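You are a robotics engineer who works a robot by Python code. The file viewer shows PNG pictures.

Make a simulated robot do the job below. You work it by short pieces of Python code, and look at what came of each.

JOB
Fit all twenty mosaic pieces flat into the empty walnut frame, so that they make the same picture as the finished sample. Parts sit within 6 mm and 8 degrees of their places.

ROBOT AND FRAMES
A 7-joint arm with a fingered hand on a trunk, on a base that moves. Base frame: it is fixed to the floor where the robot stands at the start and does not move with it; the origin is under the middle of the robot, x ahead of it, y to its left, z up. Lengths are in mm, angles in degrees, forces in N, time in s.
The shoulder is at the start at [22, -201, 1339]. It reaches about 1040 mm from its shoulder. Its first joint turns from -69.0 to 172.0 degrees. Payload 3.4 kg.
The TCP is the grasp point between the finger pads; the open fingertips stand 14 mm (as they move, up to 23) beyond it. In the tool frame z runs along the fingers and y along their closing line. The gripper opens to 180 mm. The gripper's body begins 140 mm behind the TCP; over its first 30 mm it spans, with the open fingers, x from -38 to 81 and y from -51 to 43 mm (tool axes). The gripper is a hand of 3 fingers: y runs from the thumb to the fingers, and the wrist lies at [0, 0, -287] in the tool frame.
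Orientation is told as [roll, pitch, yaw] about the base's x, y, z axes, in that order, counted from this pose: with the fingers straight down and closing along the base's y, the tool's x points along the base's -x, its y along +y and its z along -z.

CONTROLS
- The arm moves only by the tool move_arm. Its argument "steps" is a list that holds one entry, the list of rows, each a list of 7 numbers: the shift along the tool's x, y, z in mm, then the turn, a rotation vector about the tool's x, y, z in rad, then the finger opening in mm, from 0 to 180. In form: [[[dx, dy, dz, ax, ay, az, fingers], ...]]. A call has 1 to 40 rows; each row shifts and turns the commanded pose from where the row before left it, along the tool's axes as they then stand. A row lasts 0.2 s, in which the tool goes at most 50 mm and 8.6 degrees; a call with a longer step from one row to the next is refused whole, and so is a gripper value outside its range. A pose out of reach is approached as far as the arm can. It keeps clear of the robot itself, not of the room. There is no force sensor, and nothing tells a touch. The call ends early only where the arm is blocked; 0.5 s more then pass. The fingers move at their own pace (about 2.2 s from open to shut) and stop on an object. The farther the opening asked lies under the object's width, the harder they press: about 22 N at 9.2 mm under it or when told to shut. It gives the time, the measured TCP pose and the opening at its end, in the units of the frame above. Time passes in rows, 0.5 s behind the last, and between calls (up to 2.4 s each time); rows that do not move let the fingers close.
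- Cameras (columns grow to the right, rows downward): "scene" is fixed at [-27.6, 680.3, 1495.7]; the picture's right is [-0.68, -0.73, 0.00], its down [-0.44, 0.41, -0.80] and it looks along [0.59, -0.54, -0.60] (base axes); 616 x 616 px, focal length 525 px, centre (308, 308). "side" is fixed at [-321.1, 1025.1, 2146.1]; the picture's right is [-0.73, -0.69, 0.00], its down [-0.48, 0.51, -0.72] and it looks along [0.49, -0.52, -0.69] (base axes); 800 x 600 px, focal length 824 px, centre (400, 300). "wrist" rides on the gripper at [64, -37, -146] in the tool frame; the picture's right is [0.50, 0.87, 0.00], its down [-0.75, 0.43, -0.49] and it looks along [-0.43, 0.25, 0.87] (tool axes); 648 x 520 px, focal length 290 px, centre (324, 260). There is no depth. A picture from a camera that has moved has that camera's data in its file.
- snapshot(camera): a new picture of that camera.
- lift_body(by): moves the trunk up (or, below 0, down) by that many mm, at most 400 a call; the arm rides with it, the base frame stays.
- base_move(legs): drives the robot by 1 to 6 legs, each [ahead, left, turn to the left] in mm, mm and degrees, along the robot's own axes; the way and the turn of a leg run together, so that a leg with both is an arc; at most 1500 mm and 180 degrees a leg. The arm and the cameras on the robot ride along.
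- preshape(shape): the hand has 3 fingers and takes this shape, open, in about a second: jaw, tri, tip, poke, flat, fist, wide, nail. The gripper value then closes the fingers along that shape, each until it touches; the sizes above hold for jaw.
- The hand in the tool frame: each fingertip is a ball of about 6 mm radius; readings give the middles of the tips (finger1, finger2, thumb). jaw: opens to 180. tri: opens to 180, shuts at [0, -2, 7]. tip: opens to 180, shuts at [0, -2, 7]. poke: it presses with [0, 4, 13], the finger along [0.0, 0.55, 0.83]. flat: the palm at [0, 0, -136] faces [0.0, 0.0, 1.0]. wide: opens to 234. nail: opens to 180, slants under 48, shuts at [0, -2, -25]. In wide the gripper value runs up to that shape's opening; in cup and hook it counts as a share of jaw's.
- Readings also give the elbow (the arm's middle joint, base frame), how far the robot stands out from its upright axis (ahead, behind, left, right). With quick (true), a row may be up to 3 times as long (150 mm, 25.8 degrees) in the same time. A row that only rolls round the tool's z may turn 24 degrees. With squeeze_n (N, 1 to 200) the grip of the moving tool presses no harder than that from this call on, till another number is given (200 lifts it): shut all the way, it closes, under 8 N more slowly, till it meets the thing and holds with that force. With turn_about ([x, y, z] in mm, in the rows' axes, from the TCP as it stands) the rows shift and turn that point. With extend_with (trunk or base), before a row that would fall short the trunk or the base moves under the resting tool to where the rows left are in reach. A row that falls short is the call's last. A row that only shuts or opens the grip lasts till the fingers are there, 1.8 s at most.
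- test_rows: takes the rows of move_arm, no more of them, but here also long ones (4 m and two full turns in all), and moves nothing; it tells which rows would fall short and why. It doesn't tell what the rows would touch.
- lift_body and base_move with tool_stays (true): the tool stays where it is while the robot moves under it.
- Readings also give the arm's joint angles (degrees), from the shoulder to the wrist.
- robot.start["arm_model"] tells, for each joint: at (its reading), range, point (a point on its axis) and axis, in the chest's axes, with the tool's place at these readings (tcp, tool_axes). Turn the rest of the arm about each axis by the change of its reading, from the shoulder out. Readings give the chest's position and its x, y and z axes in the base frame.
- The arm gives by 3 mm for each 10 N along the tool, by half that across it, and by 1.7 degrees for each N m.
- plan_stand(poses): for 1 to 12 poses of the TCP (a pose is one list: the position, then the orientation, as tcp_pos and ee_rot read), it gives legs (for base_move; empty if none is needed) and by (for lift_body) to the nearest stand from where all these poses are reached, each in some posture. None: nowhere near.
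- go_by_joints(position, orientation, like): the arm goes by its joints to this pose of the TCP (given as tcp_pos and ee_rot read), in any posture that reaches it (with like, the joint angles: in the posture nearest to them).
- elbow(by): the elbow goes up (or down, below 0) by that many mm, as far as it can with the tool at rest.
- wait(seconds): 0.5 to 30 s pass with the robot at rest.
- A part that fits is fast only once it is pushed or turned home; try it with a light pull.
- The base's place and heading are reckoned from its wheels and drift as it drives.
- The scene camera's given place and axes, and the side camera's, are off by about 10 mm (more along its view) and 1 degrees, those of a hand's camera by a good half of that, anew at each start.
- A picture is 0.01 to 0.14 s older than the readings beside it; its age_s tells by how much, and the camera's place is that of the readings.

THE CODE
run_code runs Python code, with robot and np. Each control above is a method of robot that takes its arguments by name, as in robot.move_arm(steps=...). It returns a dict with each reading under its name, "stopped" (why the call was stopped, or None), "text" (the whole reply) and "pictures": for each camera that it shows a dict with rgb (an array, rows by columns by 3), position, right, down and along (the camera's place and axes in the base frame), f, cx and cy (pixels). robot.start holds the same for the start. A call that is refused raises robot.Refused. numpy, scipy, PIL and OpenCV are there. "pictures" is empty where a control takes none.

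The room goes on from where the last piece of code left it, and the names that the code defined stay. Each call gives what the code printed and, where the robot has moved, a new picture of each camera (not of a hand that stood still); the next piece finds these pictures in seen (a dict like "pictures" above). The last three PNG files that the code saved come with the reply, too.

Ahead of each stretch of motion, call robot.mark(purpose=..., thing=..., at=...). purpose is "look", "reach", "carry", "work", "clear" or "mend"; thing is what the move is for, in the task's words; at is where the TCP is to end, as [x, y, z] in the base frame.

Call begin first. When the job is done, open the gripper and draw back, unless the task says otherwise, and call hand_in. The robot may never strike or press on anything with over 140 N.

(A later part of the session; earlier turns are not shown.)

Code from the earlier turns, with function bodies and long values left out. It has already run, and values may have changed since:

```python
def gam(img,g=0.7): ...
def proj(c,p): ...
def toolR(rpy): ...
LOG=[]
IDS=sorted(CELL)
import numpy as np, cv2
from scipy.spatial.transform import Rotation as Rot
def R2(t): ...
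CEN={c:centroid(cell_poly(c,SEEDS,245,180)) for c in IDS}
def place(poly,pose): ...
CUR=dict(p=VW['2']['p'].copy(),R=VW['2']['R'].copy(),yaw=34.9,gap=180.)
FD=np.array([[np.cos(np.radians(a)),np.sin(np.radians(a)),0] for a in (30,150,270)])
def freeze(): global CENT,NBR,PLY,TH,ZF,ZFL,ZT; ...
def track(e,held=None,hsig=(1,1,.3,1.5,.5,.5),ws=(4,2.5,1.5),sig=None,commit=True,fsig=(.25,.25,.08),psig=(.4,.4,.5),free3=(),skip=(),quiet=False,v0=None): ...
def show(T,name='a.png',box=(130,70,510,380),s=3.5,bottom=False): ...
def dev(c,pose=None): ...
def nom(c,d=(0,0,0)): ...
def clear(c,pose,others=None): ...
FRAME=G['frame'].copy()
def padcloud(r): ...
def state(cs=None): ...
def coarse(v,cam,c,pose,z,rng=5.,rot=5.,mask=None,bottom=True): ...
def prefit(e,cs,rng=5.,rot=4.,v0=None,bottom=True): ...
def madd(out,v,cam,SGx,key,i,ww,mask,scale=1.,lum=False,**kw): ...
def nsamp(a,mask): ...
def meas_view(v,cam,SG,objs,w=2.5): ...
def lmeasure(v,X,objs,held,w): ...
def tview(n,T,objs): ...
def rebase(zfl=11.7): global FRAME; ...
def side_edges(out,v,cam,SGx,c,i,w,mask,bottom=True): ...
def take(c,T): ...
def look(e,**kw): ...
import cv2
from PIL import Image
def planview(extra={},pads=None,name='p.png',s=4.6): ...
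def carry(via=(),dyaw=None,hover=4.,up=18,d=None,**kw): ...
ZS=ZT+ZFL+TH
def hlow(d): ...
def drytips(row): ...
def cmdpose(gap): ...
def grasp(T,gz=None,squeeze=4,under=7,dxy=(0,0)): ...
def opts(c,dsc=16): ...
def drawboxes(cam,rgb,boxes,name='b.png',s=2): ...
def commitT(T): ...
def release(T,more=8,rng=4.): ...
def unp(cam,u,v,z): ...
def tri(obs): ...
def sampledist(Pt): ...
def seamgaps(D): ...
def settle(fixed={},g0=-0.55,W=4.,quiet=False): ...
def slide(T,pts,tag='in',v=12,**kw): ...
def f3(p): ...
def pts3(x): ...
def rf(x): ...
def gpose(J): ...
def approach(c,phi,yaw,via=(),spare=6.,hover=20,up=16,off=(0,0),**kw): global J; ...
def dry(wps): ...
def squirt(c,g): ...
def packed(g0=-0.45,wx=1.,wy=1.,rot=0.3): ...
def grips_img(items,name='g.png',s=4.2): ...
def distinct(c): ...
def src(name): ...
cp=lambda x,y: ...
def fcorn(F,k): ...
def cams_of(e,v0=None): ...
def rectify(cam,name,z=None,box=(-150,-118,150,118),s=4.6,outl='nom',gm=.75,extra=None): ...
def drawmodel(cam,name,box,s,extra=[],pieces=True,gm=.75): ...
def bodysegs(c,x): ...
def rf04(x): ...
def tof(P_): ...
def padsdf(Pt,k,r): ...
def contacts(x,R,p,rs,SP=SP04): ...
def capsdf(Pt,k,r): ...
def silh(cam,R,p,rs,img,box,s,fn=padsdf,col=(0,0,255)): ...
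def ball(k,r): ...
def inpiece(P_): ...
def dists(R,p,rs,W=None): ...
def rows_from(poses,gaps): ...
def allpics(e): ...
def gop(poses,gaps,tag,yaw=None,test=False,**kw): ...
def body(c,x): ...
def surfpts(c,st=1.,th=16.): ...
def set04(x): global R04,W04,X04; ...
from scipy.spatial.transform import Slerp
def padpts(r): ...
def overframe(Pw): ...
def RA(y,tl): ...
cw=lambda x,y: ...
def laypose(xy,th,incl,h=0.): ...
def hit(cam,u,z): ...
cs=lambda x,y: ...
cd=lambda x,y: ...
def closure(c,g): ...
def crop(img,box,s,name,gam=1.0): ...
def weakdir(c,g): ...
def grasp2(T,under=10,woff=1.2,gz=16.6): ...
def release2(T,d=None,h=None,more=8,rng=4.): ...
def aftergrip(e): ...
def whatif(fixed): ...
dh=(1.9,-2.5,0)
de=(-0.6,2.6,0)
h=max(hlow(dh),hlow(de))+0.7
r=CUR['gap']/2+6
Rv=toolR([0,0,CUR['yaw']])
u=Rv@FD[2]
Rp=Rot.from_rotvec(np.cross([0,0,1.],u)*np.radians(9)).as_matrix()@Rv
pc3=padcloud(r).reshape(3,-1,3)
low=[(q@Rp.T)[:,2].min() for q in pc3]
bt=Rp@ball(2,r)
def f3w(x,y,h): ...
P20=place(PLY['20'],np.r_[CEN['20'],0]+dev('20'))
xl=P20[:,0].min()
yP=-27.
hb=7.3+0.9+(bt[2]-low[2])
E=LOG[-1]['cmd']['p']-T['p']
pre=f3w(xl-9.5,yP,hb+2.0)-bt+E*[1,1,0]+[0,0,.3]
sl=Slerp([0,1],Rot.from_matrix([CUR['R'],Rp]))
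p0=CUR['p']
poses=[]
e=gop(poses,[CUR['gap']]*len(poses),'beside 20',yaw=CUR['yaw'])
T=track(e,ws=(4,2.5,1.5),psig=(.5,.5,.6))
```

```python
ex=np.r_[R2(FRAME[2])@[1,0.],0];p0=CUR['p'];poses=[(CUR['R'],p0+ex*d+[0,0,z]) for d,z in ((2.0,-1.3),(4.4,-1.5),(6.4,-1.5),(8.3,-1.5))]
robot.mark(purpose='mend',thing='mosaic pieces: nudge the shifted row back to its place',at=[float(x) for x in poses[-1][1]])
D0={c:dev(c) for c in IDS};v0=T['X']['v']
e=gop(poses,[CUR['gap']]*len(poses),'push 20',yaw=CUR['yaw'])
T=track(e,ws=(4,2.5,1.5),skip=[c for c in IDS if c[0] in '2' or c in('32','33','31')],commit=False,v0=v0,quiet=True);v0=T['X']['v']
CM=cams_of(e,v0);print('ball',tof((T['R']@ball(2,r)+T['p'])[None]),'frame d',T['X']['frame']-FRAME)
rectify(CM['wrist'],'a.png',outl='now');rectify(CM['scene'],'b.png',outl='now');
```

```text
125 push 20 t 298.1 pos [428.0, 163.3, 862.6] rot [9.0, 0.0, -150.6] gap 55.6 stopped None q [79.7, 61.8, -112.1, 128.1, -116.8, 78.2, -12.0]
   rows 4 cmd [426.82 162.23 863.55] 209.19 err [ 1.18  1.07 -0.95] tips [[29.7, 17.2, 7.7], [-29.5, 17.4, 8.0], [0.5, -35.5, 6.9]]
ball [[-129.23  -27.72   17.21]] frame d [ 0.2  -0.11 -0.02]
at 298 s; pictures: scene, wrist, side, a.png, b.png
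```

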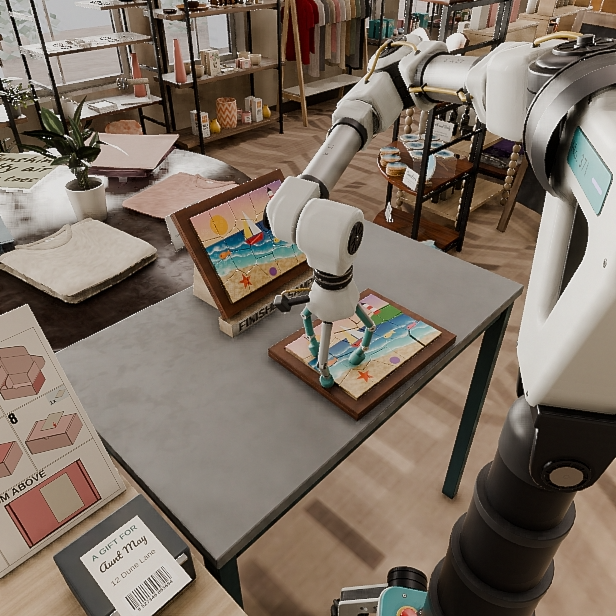

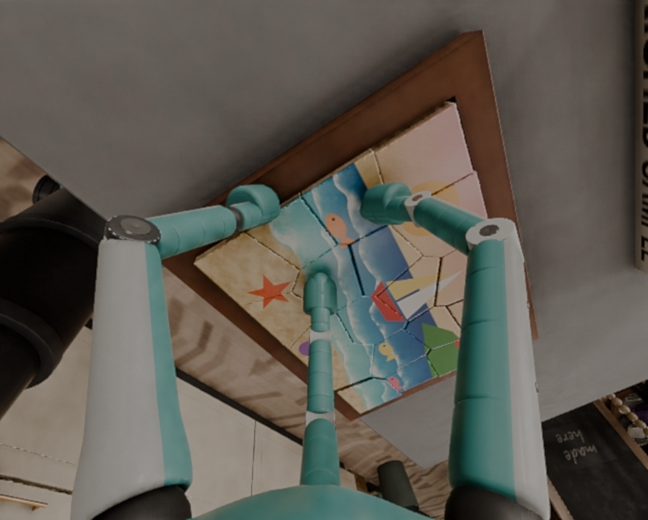

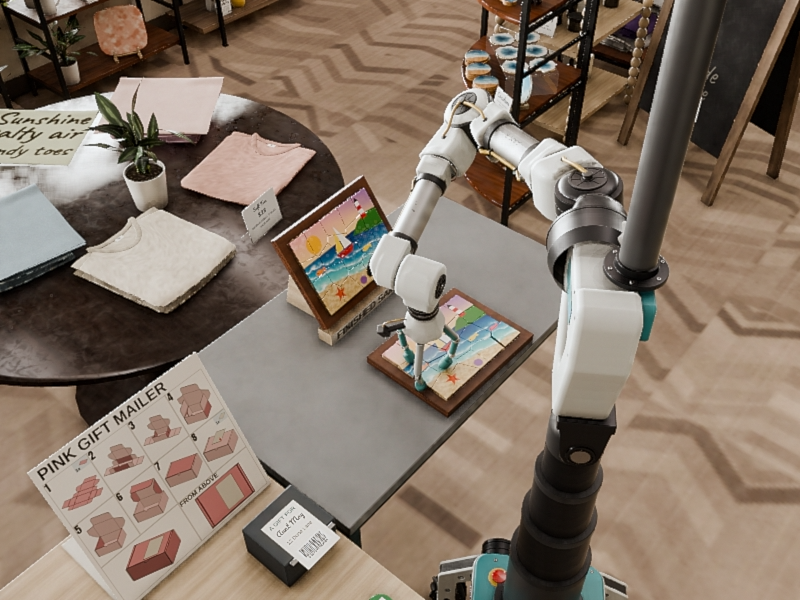

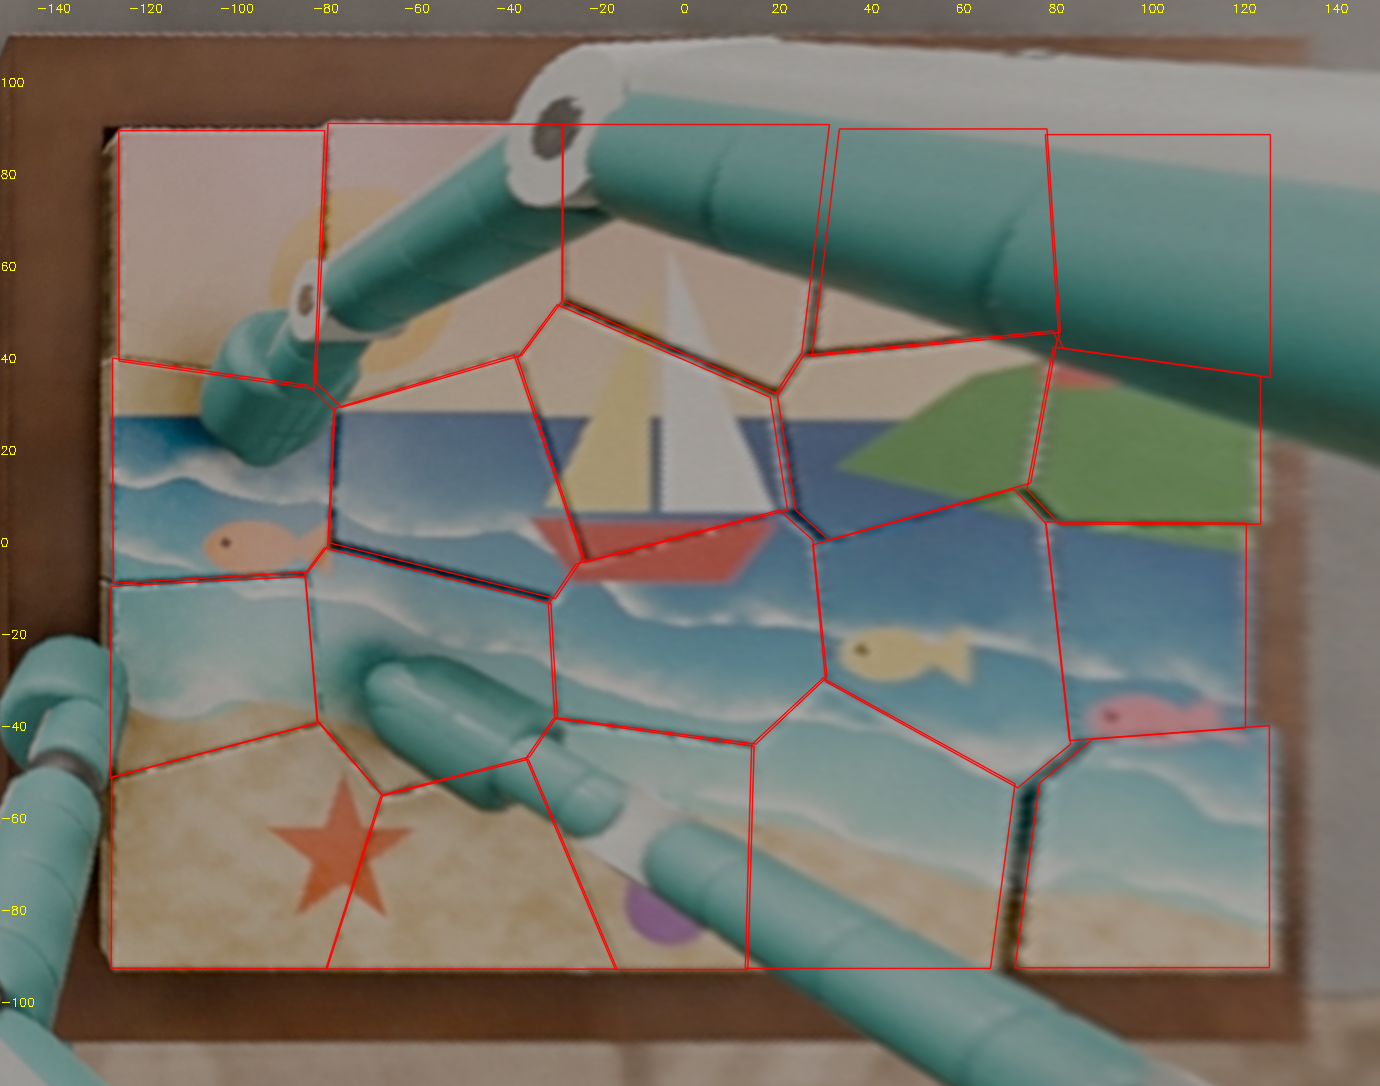

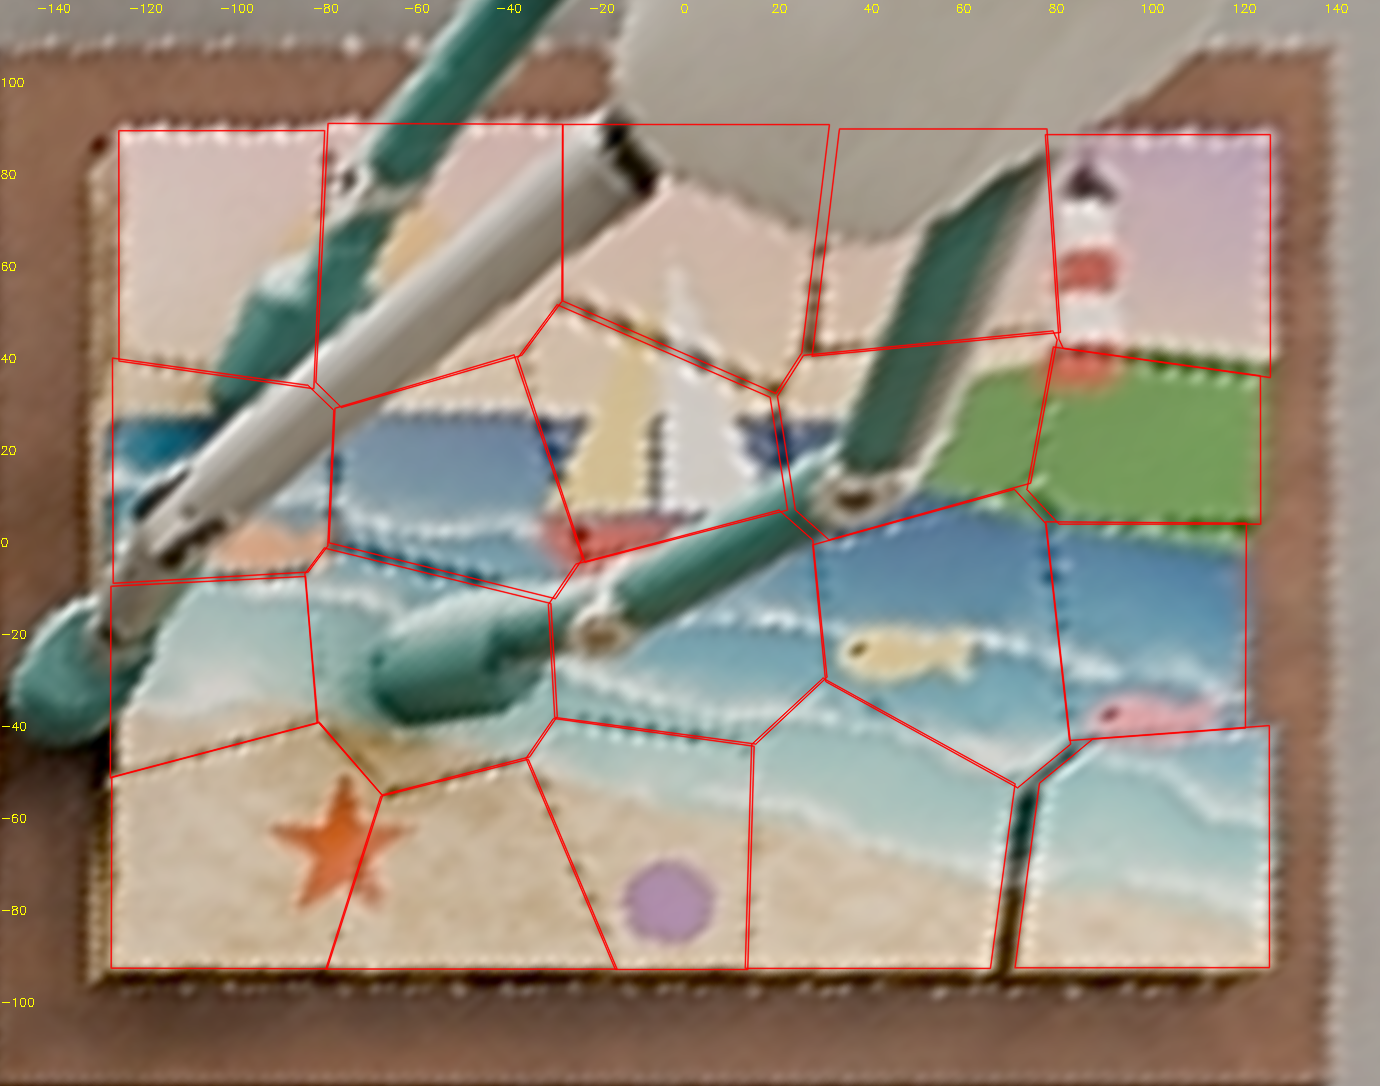

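```python
for e in LOG[-3:]:
    print(e['tag'], e['t'], e['tcp_pos'], e['ee_rot'], e['finger_gap'], e['fingertips'])
    ft=e['fingertips']
    P=np.array([ft[k] for k in ft]) if isinstance(ft,dict) else np.array(ft)
    print(tof(P))
print(LOG[-1]['pics'].keys())
e=LOG[-1]
Image.fromarray(gam(e['pics']['wrist']['rgb'],.75)).resize((1296,1040),Image.LANCZOS).save('w.png')
import glob
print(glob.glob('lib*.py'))
import subprocess
print(subprocess.run("grep -n -A22 'def track' lib*.py | tail -80; grep -n -A8 'def cams_of' lib*.py | tail -30; grep -n -A14 'def state' lib*.py | tail -30; grep -n -A14 'def settle' lib*.py | tail -30",shell=True,capture_output=True,text=True).stdout)
```

```text
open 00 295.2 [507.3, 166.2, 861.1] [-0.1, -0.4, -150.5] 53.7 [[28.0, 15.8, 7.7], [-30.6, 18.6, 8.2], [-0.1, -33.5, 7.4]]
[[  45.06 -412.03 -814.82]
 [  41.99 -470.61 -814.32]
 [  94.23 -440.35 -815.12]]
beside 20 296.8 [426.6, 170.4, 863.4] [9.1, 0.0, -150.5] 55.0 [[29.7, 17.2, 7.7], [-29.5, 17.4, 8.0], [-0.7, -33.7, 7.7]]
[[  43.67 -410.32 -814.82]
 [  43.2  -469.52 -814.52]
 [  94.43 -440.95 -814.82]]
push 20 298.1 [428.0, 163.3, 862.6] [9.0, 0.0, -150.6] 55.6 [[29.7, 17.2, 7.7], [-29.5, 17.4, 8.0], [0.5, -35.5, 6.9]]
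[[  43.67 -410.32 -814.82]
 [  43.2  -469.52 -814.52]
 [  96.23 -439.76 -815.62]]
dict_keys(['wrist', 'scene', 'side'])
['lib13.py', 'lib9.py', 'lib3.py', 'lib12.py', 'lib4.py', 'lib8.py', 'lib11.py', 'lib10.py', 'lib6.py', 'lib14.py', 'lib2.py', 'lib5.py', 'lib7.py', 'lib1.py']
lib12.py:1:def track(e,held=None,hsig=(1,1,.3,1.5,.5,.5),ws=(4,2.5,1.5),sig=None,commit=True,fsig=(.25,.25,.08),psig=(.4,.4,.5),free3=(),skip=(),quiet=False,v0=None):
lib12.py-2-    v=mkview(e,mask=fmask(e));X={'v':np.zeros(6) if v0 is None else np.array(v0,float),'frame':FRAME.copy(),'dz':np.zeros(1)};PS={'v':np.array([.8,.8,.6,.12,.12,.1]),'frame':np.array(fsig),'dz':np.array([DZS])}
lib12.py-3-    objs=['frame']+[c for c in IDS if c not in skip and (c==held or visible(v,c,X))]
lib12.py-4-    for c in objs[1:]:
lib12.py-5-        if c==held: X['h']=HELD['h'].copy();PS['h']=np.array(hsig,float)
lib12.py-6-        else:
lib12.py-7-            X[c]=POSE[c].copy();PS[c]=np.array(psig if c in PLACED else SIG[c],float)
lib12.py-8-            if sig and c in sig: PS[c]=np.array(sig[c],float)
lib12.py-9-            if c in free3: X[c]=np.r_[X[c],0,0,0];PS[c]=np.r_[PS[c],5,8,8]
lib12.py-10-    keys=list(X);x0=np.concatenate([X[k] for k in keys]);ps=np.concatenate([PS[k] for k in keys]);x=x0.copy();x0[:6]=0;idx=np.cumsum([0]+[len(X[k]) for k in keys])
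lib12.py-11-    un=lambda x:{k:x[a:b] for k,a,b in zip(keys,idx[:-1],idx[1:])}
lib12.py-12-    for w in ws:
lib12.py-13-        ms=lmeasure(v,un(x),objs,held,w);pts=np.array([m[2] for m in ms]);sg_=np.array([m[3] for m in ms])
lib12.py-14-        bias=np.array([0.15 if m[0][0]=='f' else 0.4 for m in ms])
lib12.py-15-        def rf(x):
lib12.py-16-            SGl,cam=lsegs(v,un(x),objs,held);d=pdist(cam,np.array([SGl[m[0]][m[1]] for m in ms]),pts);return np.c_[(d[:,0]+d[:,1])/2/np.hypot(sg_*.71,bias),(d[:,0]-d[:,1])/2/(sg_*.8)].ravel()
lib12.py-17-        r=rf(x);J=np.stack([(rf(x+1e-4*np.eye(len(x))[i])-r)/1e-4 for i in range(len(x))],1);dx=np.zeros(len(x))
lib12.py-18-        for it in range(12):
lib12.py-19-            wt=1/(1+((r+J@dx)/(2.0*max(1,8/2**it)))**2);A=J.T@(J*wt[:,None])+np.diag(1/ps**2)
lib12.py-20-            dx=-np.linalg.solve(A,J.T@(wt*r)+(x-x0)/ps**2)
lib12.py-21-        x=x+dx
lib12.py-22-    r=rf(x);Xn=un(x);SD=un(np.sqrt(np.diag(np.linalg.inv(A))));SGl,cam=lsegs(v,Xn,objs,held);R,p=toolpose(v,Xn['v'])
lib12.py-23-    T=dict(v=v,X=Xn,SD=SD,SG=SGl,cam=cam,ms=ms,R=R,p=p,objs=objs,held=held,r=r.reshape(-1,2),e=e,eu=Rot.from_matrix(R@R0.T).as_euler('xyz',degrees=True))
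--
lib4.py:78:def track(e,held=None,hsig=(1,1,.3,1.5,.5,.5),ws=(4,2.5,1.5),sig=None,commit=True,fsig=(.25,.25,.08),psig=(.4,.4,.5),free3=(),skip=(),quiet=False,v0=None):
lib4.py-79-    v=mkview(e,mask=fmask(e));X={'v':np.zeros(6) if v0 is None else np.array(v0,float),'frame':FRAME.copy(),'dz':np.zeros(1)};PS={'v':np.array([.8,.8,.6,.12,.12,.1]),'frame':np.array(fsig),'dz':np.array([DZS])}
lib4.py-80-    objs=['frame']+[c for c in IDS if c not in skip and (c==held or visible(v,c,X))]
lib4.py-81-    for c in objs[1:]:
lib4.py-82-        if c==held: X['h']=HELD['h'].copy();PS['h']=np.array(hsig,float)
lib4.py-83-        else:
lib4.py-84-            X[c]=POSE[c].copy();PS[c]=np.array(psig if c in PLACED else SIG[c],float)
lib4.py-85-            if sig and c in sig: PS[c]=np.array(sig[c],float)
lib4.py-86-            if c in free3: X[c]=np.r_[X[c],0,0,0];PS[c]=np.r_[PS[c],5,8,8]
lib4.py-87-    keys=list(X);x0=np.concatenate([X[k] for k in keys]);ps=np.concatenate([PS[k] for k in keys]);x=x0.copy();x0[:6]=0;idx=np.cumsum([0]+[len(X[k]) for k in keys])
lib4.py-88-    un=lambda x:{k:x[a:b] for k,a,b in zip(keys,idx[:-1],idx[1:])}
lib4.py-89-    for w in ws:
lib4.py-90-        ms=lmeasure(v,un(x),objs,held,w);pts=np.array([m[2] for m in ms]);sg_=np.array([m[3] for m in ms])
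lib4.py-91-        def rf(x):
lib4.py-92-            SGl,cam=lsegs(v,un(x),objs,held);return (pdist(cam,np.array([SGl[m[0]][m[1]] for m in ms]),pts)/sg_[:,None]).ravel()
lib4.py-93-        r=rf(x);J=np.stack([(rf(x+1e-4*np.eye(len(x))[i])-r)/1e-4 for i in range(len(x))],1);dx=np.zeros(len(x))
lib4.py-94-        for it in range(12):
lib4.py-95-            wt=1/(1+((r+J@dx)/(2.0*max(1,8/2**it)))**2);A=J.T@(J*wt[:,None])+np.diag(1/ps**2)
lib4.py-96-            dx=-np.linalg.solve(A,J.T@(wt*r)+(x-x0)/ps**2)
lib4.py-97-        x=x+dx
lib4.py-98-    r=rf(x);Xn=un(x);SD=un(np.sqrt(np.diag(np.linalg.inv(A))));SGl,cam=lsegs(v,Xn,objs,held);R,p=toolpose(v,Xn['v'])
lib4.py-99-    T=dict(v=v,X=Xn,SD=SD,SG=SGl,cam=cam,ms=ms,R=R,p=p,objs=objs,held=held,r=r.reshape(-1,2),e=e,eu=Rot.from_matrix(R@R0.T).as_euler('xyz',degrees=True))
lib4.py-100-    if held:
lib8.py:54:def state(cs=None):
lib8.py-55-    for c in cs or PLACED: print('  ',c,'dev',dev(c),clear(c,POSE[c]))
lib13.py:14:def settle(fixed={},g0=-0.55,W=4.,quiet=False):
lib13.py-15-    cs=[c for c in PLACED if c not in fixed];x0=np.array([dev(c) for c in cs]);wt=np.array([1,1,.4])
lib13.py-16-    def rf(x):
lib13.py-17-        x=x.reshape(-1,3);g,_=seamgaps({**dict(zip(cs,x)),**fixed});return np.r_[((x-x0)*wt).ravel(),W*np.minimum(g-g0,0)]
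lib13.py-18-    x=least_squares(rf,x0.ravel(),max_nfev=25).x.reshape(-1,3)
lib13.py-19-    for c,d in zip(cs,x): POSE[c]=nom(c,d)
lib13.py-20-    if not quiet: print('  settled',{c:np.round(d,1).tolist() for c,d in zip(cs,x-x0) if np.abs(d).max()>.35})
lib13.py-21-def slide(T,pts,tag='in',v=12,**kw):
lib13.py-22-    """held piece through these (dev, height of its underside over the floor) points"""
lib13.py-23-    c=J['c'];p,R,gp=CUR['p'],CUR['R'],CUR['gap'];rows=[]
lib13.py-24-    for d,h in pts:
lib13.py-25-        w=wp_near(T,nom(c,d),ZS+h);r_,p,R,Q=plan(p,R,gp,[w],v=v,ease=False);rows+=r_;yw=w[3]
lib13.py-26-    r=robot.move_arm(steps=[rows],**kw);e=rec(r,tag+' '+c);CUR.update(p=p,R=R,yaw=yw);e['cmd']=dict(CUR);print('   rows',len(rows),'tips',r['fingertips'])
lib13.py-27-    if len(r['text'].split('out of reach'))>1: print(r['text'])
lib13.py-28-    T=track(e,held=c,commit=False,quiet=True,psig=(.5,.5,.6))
at 298 s; pictures: w.png
```

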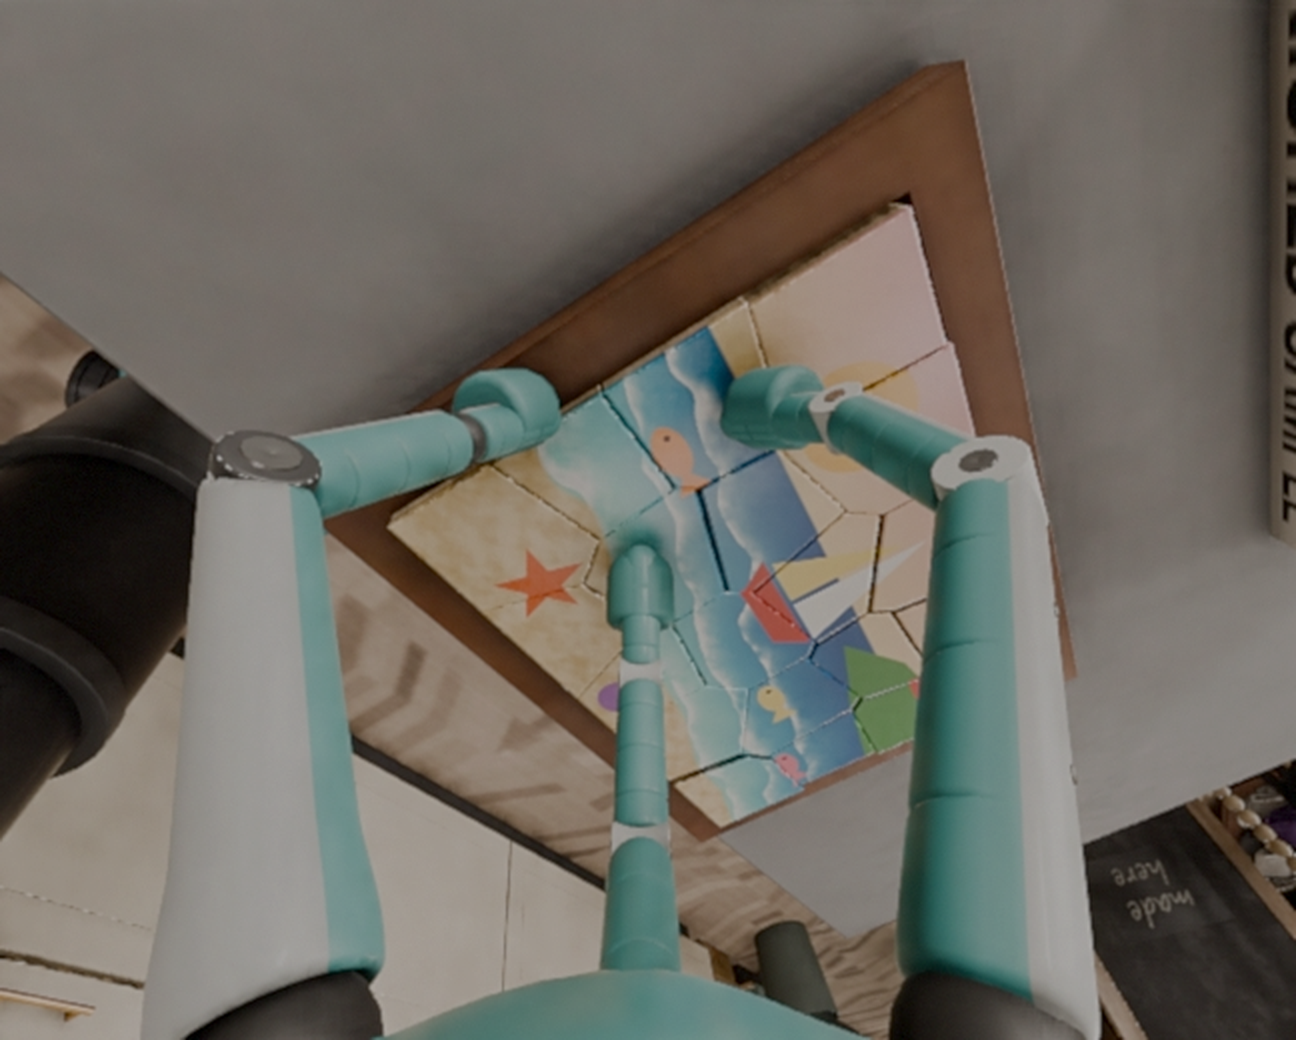

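```python
print(subprocess.run("sed -n 1,45p lib12.py; grep -n -A12 'def seamgaps' lib*.py | tail -30; grep -n -A10 'def toolpose' lib*.py | tail -14;grep -n -A16 'def rows_from' lib*.py | tail -24",shell=True,capture_output=True,text=True).stdout)
print(v0, r)
state()
```

```text
        bias=np.array([0.15 if m[0][0]=='f' else 0.4 for m in ms])
            SGl,cam=lsegs(v,un(x),objs,held);d=pdist(cam,np.array([SGl[m[0]][m[1]] for m in ms]),pts);return np.c_[(d[:,0]+d[:,1])/2/np.hypot(sg_*.71,bias),(d[:,0]-d[:,1])/2/(sg_*.8)].ravel()
        r=rf(x);J=np.stack([(rf(x+1e-4*np.eye(len(x))[i])-r)/1e-4 for i in range(len(x))],1);dx=np.zeros(len(x))
        for it in range(12):
            wt=1/(1+((r+J@dx)/(2.0*max(1,8/2**it)))**2);A=J.T@(J*wt[:,None])+np.diag(1/ps**2)
            dx=-np.linalg.solve(A,J.T@(wt*r)+(x-x0)/ps**2)
        x=x+dx
    r=rf(x);Xn=un(x);SD=un(np.sqrt(np.diag(np.linalg.inv(A))));SGl,cam=lsegs(v,Xn,objs,held);R,p=toolpose(v,Xn['v'])
    T=dict(v=v,X=Xn,SD=SD,SG=SGl,cam=cam,ms=ms,R=R,p=p,objs=objs,held=held,r=r.reshape(-1,2),e=e,eu=Rot.from_matrix(R@R0.T).as_euler('xyz',degrees=True))
    if held:
        Rw,pw=heldpose(R,p,Xn['h']);T['hw']=np.r_[pw[:2],np.degrees(np.arctan2(Rw[1,0],Rw[0,0]))];T['hz']=pw[2];T['hn']=np.degrees(Rw[:2,2])
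    if not quiet:
        print('  tcp',p,'eu',T['eu'],'dv',Xn['v'],'| n',len(ms),'med %.2f out %d'%(np.median(np.abs(r)),(np.abs(r)>3.5).sum()),'frame d',Xn['frame']-FRAME,'dz',Xn['dz'])
        if held: print('  held',Xn['h'],'+-',SD['h'],'change',Xn['h']-HELD['h'],'edges',sum(m[0]=='t'+held for m in ms),'\n   world',T['hw'],'top %.2f'%T['hz'],'lean',T['hn'])
        mv={c:Xn[c][:3]-POSE[c] for c in objs[1:] if c!=held};print('  moved',{c:np.round(d,1).tolist() for c,d in mv.items() if np.abs(d).max()>0.35})
    if commit: commitT(T)
    e['T']=T;return T

lib13.py:3:def seamgaps(D):
lib13.py-4-    """gaps at both ends of each seam and wall, for pieces at devs D"""
lib13.py-5-    P_={c:place(PLY[c],np.r_[CEN[c],0]+d) for c,d in D.items()};w,h=G['fdim'][:2]/2;out=[];keys=[]
lib13.py-6-    for c in D:
lib13.py-7-        for i,nb in enumerate(NBR[c]):
lib13.py-8-            v=P_[c][[i,(i+1)%len(P_[c])]]
lib13.py-9-            if nb in 'TBLR': out+=list({'T':h-v[:,1],'B':h+v[:,1],'L':w+v[:,0],'R':w-v[:,0]}[nb]+0.15);keys+=[(c,nb)]*2
lib13.py-10-            elif nb in D and c<nb:
lib13.py-11-                j=NBR[nb].index(c);u=P_[nb][[(j+1)%len(P_[nb]),j]];out+=list((u-v)@NRM[c][i]);keys+=[(c,nb)]*2
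lib13.py-12-    return np.array(out),keys
lib13.py-13-NRM={c:normals(PLY[c]) for c in IDS}
lib13.py-14-def settle(fixed={},g0=-0.55,W=4.,quiet=False):
lib13.py-15-    cs=[c for c in PLACED if c not in fixed];x0=np.array([dev(c) for c in cs]);wt=np.array([1,1,.4])
lib2.py:36:def toolpose(v,d): return rv(d[3:])@v['R'],v['p']+d[:3]
lib2.py-37-def wcam(R,p,mount,fs=0.):
lib2.py-38-    Rc=R@rv(mount[3:])@CAM_R
lib2.py-39-    return dict(position=p+R@(CAM_T+mount[:3]),right=Rc[:,0],down=Rc[:,1],along=Rc[:,2],f=289.6*(1+fs),cx=324.,cy=260.)
lib2.py-40-def getcam(v,d,G):
lib2.py-41-    if v['kind']=='wrist':
lib2.py-42-        c=wcam(*toolpose(v,d),G['mount'],G['fs'][0])
lib2.py-43-    else:
lib2.py-44-        c=camadj(v['cam'],np.r_[d[:3],np.radians(d[3:])])
lib2.py-45-    c['rgb']=v['cam']['rgb'];return c
lib2.py-46-def rect(w,h): return np.array([[-w,h],[w,h],[w,-h],[-w,-h]])/2.

[-0.42  1.42  0.12  0.12  0.1   0.07] 33.82091103039626
   34 dev [ 0.89 -0.32  0.05] {'23': 2.19, '24': -0.14, 'R': -0.46, 'B': -0.01, '33': 5.24}
   33 dev [-3.86 -0.46 -0.02] {'22': -0.55, '23': -0.48, '34': 5.24, 'B': -0.14, '32': -0.55}
   32 dev [-2.76 -0.71 -0.02] {'21': -0.49, '22': 0.26, '33': -0.55, 'B': -0.38, '31': -0.38}
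   31 dev [-1.79 -0.61 -0.03] {'21': 0.22, '32': -0.38, 'B': -0.29, '30': -0.32}
   30 dev [-0.89 -0.5  -0.18] {'20': -0.1, '21': -0.22, '31': -0.32, 'B': -0.22, 'L': -0.51}
   24 dev [-4.22 -1.29 -0.26] {'14': -0.48, 'R': 4.58, '34': -0.14, '23': -0.16}
   23 dev [-3.46 -1.77 -0.18] {'13': 0.11, '14': 1.99, '24': -0.16, '34': 2.19, '33': -0.48, '22': -0.38}
   22 dev [-2.71 -0.85  0.32] {'12': -0.43, '13': 2.38, '23': -0.38, '33': -0.55, '32': 0.26, '21': -0.56, '11': -0.56}
   21 dev [-1.57 -0.79  0.33] {'10': -0.34, '11': 1.25, '22': -0.56, '32': -0.49, '31': 0.22, '30': -0.22, '20': -0.1}
   20 dev [-1.07 -1.23 -0.21] {'10': 0.63, '21': -0.1, '30': -0.1, 'L': -0.7}
   14 dev [-1.03 -2.22  0.13] {'04': -0.08, 'R': 1.45, '24': -0.48, '23': 1.99, '13': -0.54}
   13 dev [ 0.31 -1.06  0.13] {'02': 0.6, '03': -0.48, '04': 0.44, '14': -0.54, '23': 0.11, '22': 2.38, '12': 1.6}
   12 dev [-0.76 -1.19 -0.07] {'01': -0.41, '02': 1.23, '13': 1.6, '22': -0.43, '11': 0.28}
   11 dev [-0.91 -0.22  0.23] {'01': -0.54, '12': 0.28, '22': -0.56, '21': 1.25, '10': 0.22}
   10 dev [-0.62 -0.96  0.2 ] {'00': -0.56, '01': 1.61, '11': 0.22, '21': -0.34, '20': 0.63, 'L': -0.25}
   04 dev [ 1.1  -3.11  0.01] {'T': 3.44, 'R': -0.65, '14': -0.08, '13': 0.44, '03': -0.42}
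   03 dev [ 1.99 -1.87  0.01] {'T': 2.2, '04': -0.42, '13': -0.48, '02': 2.27}
   02 dev [ 0.36 -0.92 -0.04] {'T': 1.23, '03': 2.27, '13': 0.6, '12': 1.23, '01': 0.07}
   01 dev [ 0.75 -0.76 -0.22] {'T': 1.0, '02': 0.07, '12': -0.41, '11': -0.54, '10': 1.61, '00': 0.41}
   00 dev [ 0.7  -2.25  0.04] {'T': 2.56, '01': 0.41, '10': -0.56, 'L': 1.14}
at 298 s; pictures: none, as the robot has not moved
```

```python
a=LOG[-2]['pics']['wrist']['rgb'];b=LOG[-1]['pics']['wrist']['rgb']
box=(200,160,330,260)
A=Image.fromarray(gam(a,.65)).crop(box).resize((780,600),Image.BICUBIC);B=Image.fromarray(gam(b,.65)).crop(box).resize((780,600),Image.BICUBIC)
o=Image.new('RGB',(1560,600));o.paste(A,(0,0));o.paste(B,(780,0));o.save('ab.png')
# thumb shift by template
ga=cv2.cvtColor(a,cv2.COLOR_RGB2GRAY).astype(np.float32);gb=cv2.cvtColor(b,cv2.COLOR_RGB2GRAY).astype(np.float32)
for nm,(x0,y0,x1,y1) in dict(thumbtip=(232,192,272,222),thumbknuckle=(110,218,160,245),f1=(370,188,425,218),f2=(306,285,335,345)).items():
    t=ga[y0:y1,x0:x1];s=gb[y0-6:y1+6,x0-6:x1+6]
    t=cv2.resize(t,None,fx=6,fy=6,interpolation=cv2.INTER_CUBIC);s=cv2.resize(s,None,fx=6,fy=6,interpolation=cv2.INTER_CUBIC)
    m=cv2.matchTemplate(s,t,cv2.TM_CCOEFF_NORMED);_,mv,_,ml=cv2.minMaxLoc(m);print(nm,round(mv,3),np.array(ml)/6-6)
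for e in LOG[-2:]:
    print(e['cmd']['p'],e['tcp_pos'],e['ee_rot'], e['T']['p'] if 'T' in e else None, e['T']['eu'] if 'T' in e else None)
cs=cams_of(LOG[-1],v0)
for n in ('scene','side'):
    uv=proj(cs[n],np.array([[FRAME[0],FRAME[1]+60,ZS]]))[0];print(n,uv)
uv=proj(cs['scene'],np.array([[FRAME[0],FRAME[1]+60,ZS]]))[0]
Image.fromarray(gam(cs['scene']['rgb'],.8)).crop((int(uv[0]-110),int(uv[1]-100),int(uv[0]+130),int(uv[1]+80))).resize((1200,900),Image.BICUBIC).save('sc.png')
```

```text
thumbtip 0.991 [-1.17 -0.5 ]
thumbknuckle 0.984 [-1.   -0.17]
f1 0.992 [0. 0.]
f2 0.986 [0. 0.]
[426.78 170.53 865.05] [426.6, 170.4, 863.4] [9.1, 0.0, -150.5] [426.42 172.89 864.26] [   8.92    0.05 -150.52]
[426.82 162.23 863.55] [428.0, 163.3, 862.6] [9.0, 0.0, -150.6] [426.73 164.9  863.03] [   8.79   -0.04 -150.55]
scene [343.   353.68]
side [433.12 358.44]
at 298 s; pictures: ab.png, sc.png
```

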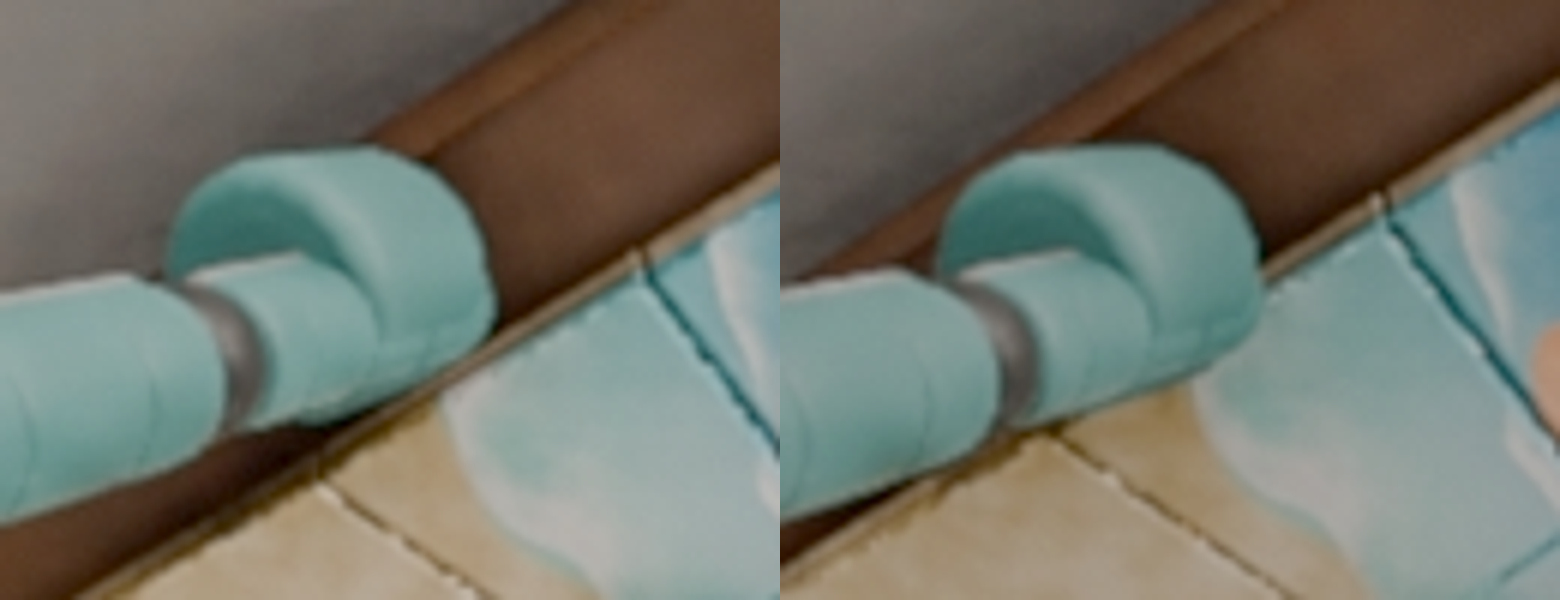

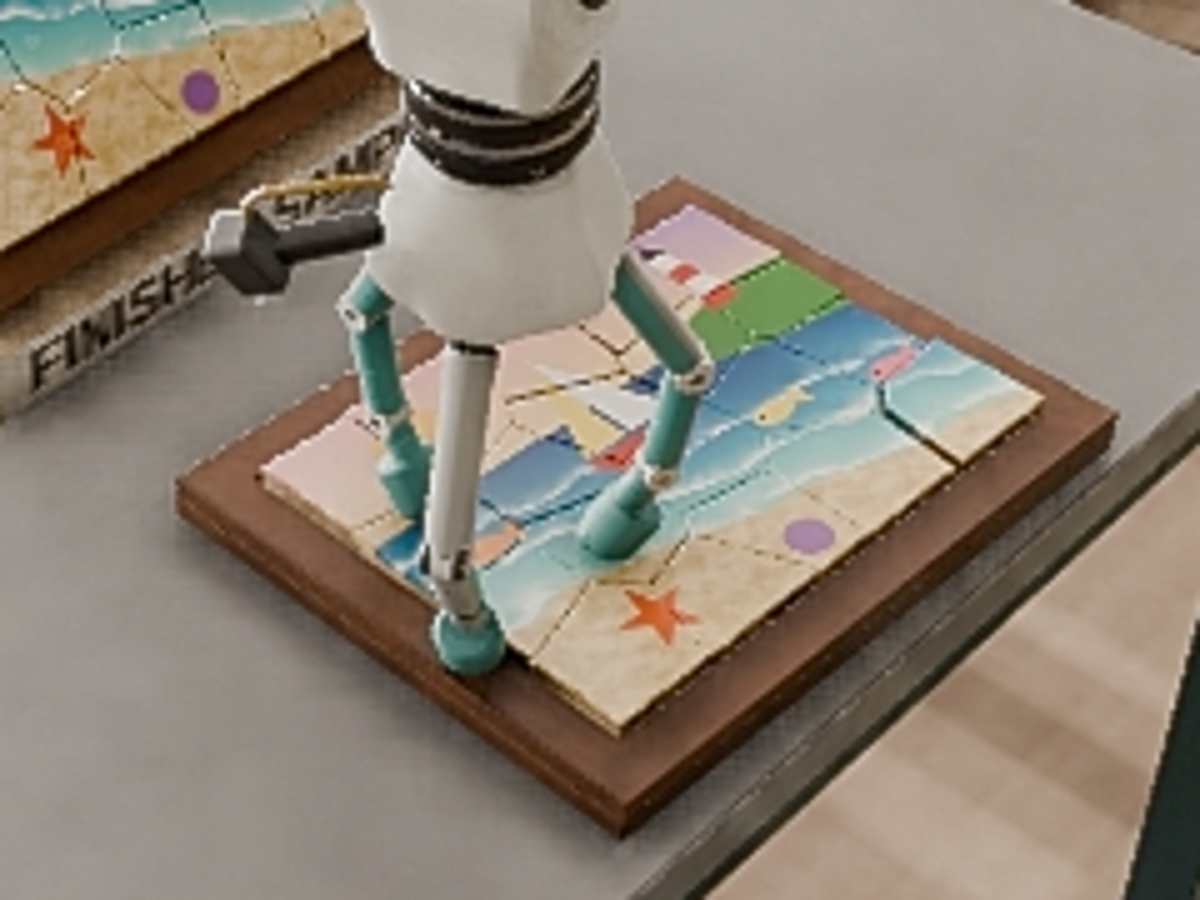

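```python
pe=CUR['p']+ex*2.2
robot.mark(purpose='mend',thing='mosaic pieces of the third row',at=[float(x) for x in pe])
e=gop([(CUR['R'],CUR['p']+ex*d) for d in (0.8,1.6,2.2)],[CUR['gap']]*3,'push 20b',yaw=CUR['yaw'])
T=track(e,ws=(7,4,2.5,1.5),psig=(1.5,1,1),fsig=(1,1,.4),v0=v0,commit=False)
b=e['pics']['wrist']['rgb'];gb=cv2.cvtColor(b,cv2.COLOR_RGB2GRAY).astype(np.float32)
for nm,(x0,y0,x1,y1) in dict(thumbtip=(232,192,272,222),thumbknuckle=(110,218,160,245),f1=(370,188,425,218),f2=(306,285,335,345)).items():
    t=ga[y0:y1,x0:x1];s=gb[y0-6:y1+6,x0-6:x1+6]
    t=cv2.resize(t,None,fx=6,fy=6,interpolation=cv2.INTER_CUBIC);s=cv2.resize(s,None,fx=6,fy=6,interpolation=cv2.INTER_CUBIC)
    m=cv2.matchTemplate(s,t,cv2.TM_CCOEFF_NORMED);_,mv,_,ml=cv2.minMaxLoc(m);print(nm,round(mv,3),np.array(ml)/6-6)
cs=cams_of(e,T['X']['v'])
rectify(cs['wrist'],'rw.png',outl='now');rectify(cs['scene'],'rs.png',outl='now')
```

```text
126 push 20b t 298.9 pos [426.3, 161.1, 863.2] rot [9.1, 0.0, -150.6] gap 54.2 stopped None q [79.7, 62.1, -112.1, 128.3, -116.9, 78.1, -12.2]
   rows 3 cmd [426.83 160.03 863.55] 209.19 err [-0.53  1.07 -0.35] tips [[29.7, 17.2, 7.7], [-29.5, 17.4, 8.0], [-0.1, -34.7, 7.1]]
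  tcp [426.24 163.22 863.06] eu [   8.88    0.1  -150.59] dv [-0.43  1.91 -0.15  0.14 -0.   -0.01] | n 51 med 0.25 out 2 frame d [-0.03  0.5  -0.05] dz [1.01]
  moved {'00': [-0.4, 0.0, -0.5], '03': [0.4, 0.3, -0.1], '10': [0.4, 2.5, -0.3], '11': [0.8, -0.6, -0.1], '12': [-0.4, 0.7, -0.0], '13': [-0.5, -0.7, -0.1], '14': [-0.6, -0.1, -0.1], '21': [-0.1, -2.4, 0.0], '22': [0.3, -1.1, -0.3], '23': [0.2, -1.4, -0.4], '24': [0.4, -1.3, 0.0], '30': [0.2, 1.1, 0.0], '32': [0.2, -0.8, 0.0], '33': [0.7, -0.5, -0.0], '34': [-0.2, 0.5, 0.0]}
thumbtip 0.991 [0.67 0.17]
thumbknuckle 0.982 [1.33 0.17]
f1 0.99 [0. 0.]
f2 0.957 [0. 0.]
at 299 s; pictures: scene, wrist, side, rw.png, rs.png
```

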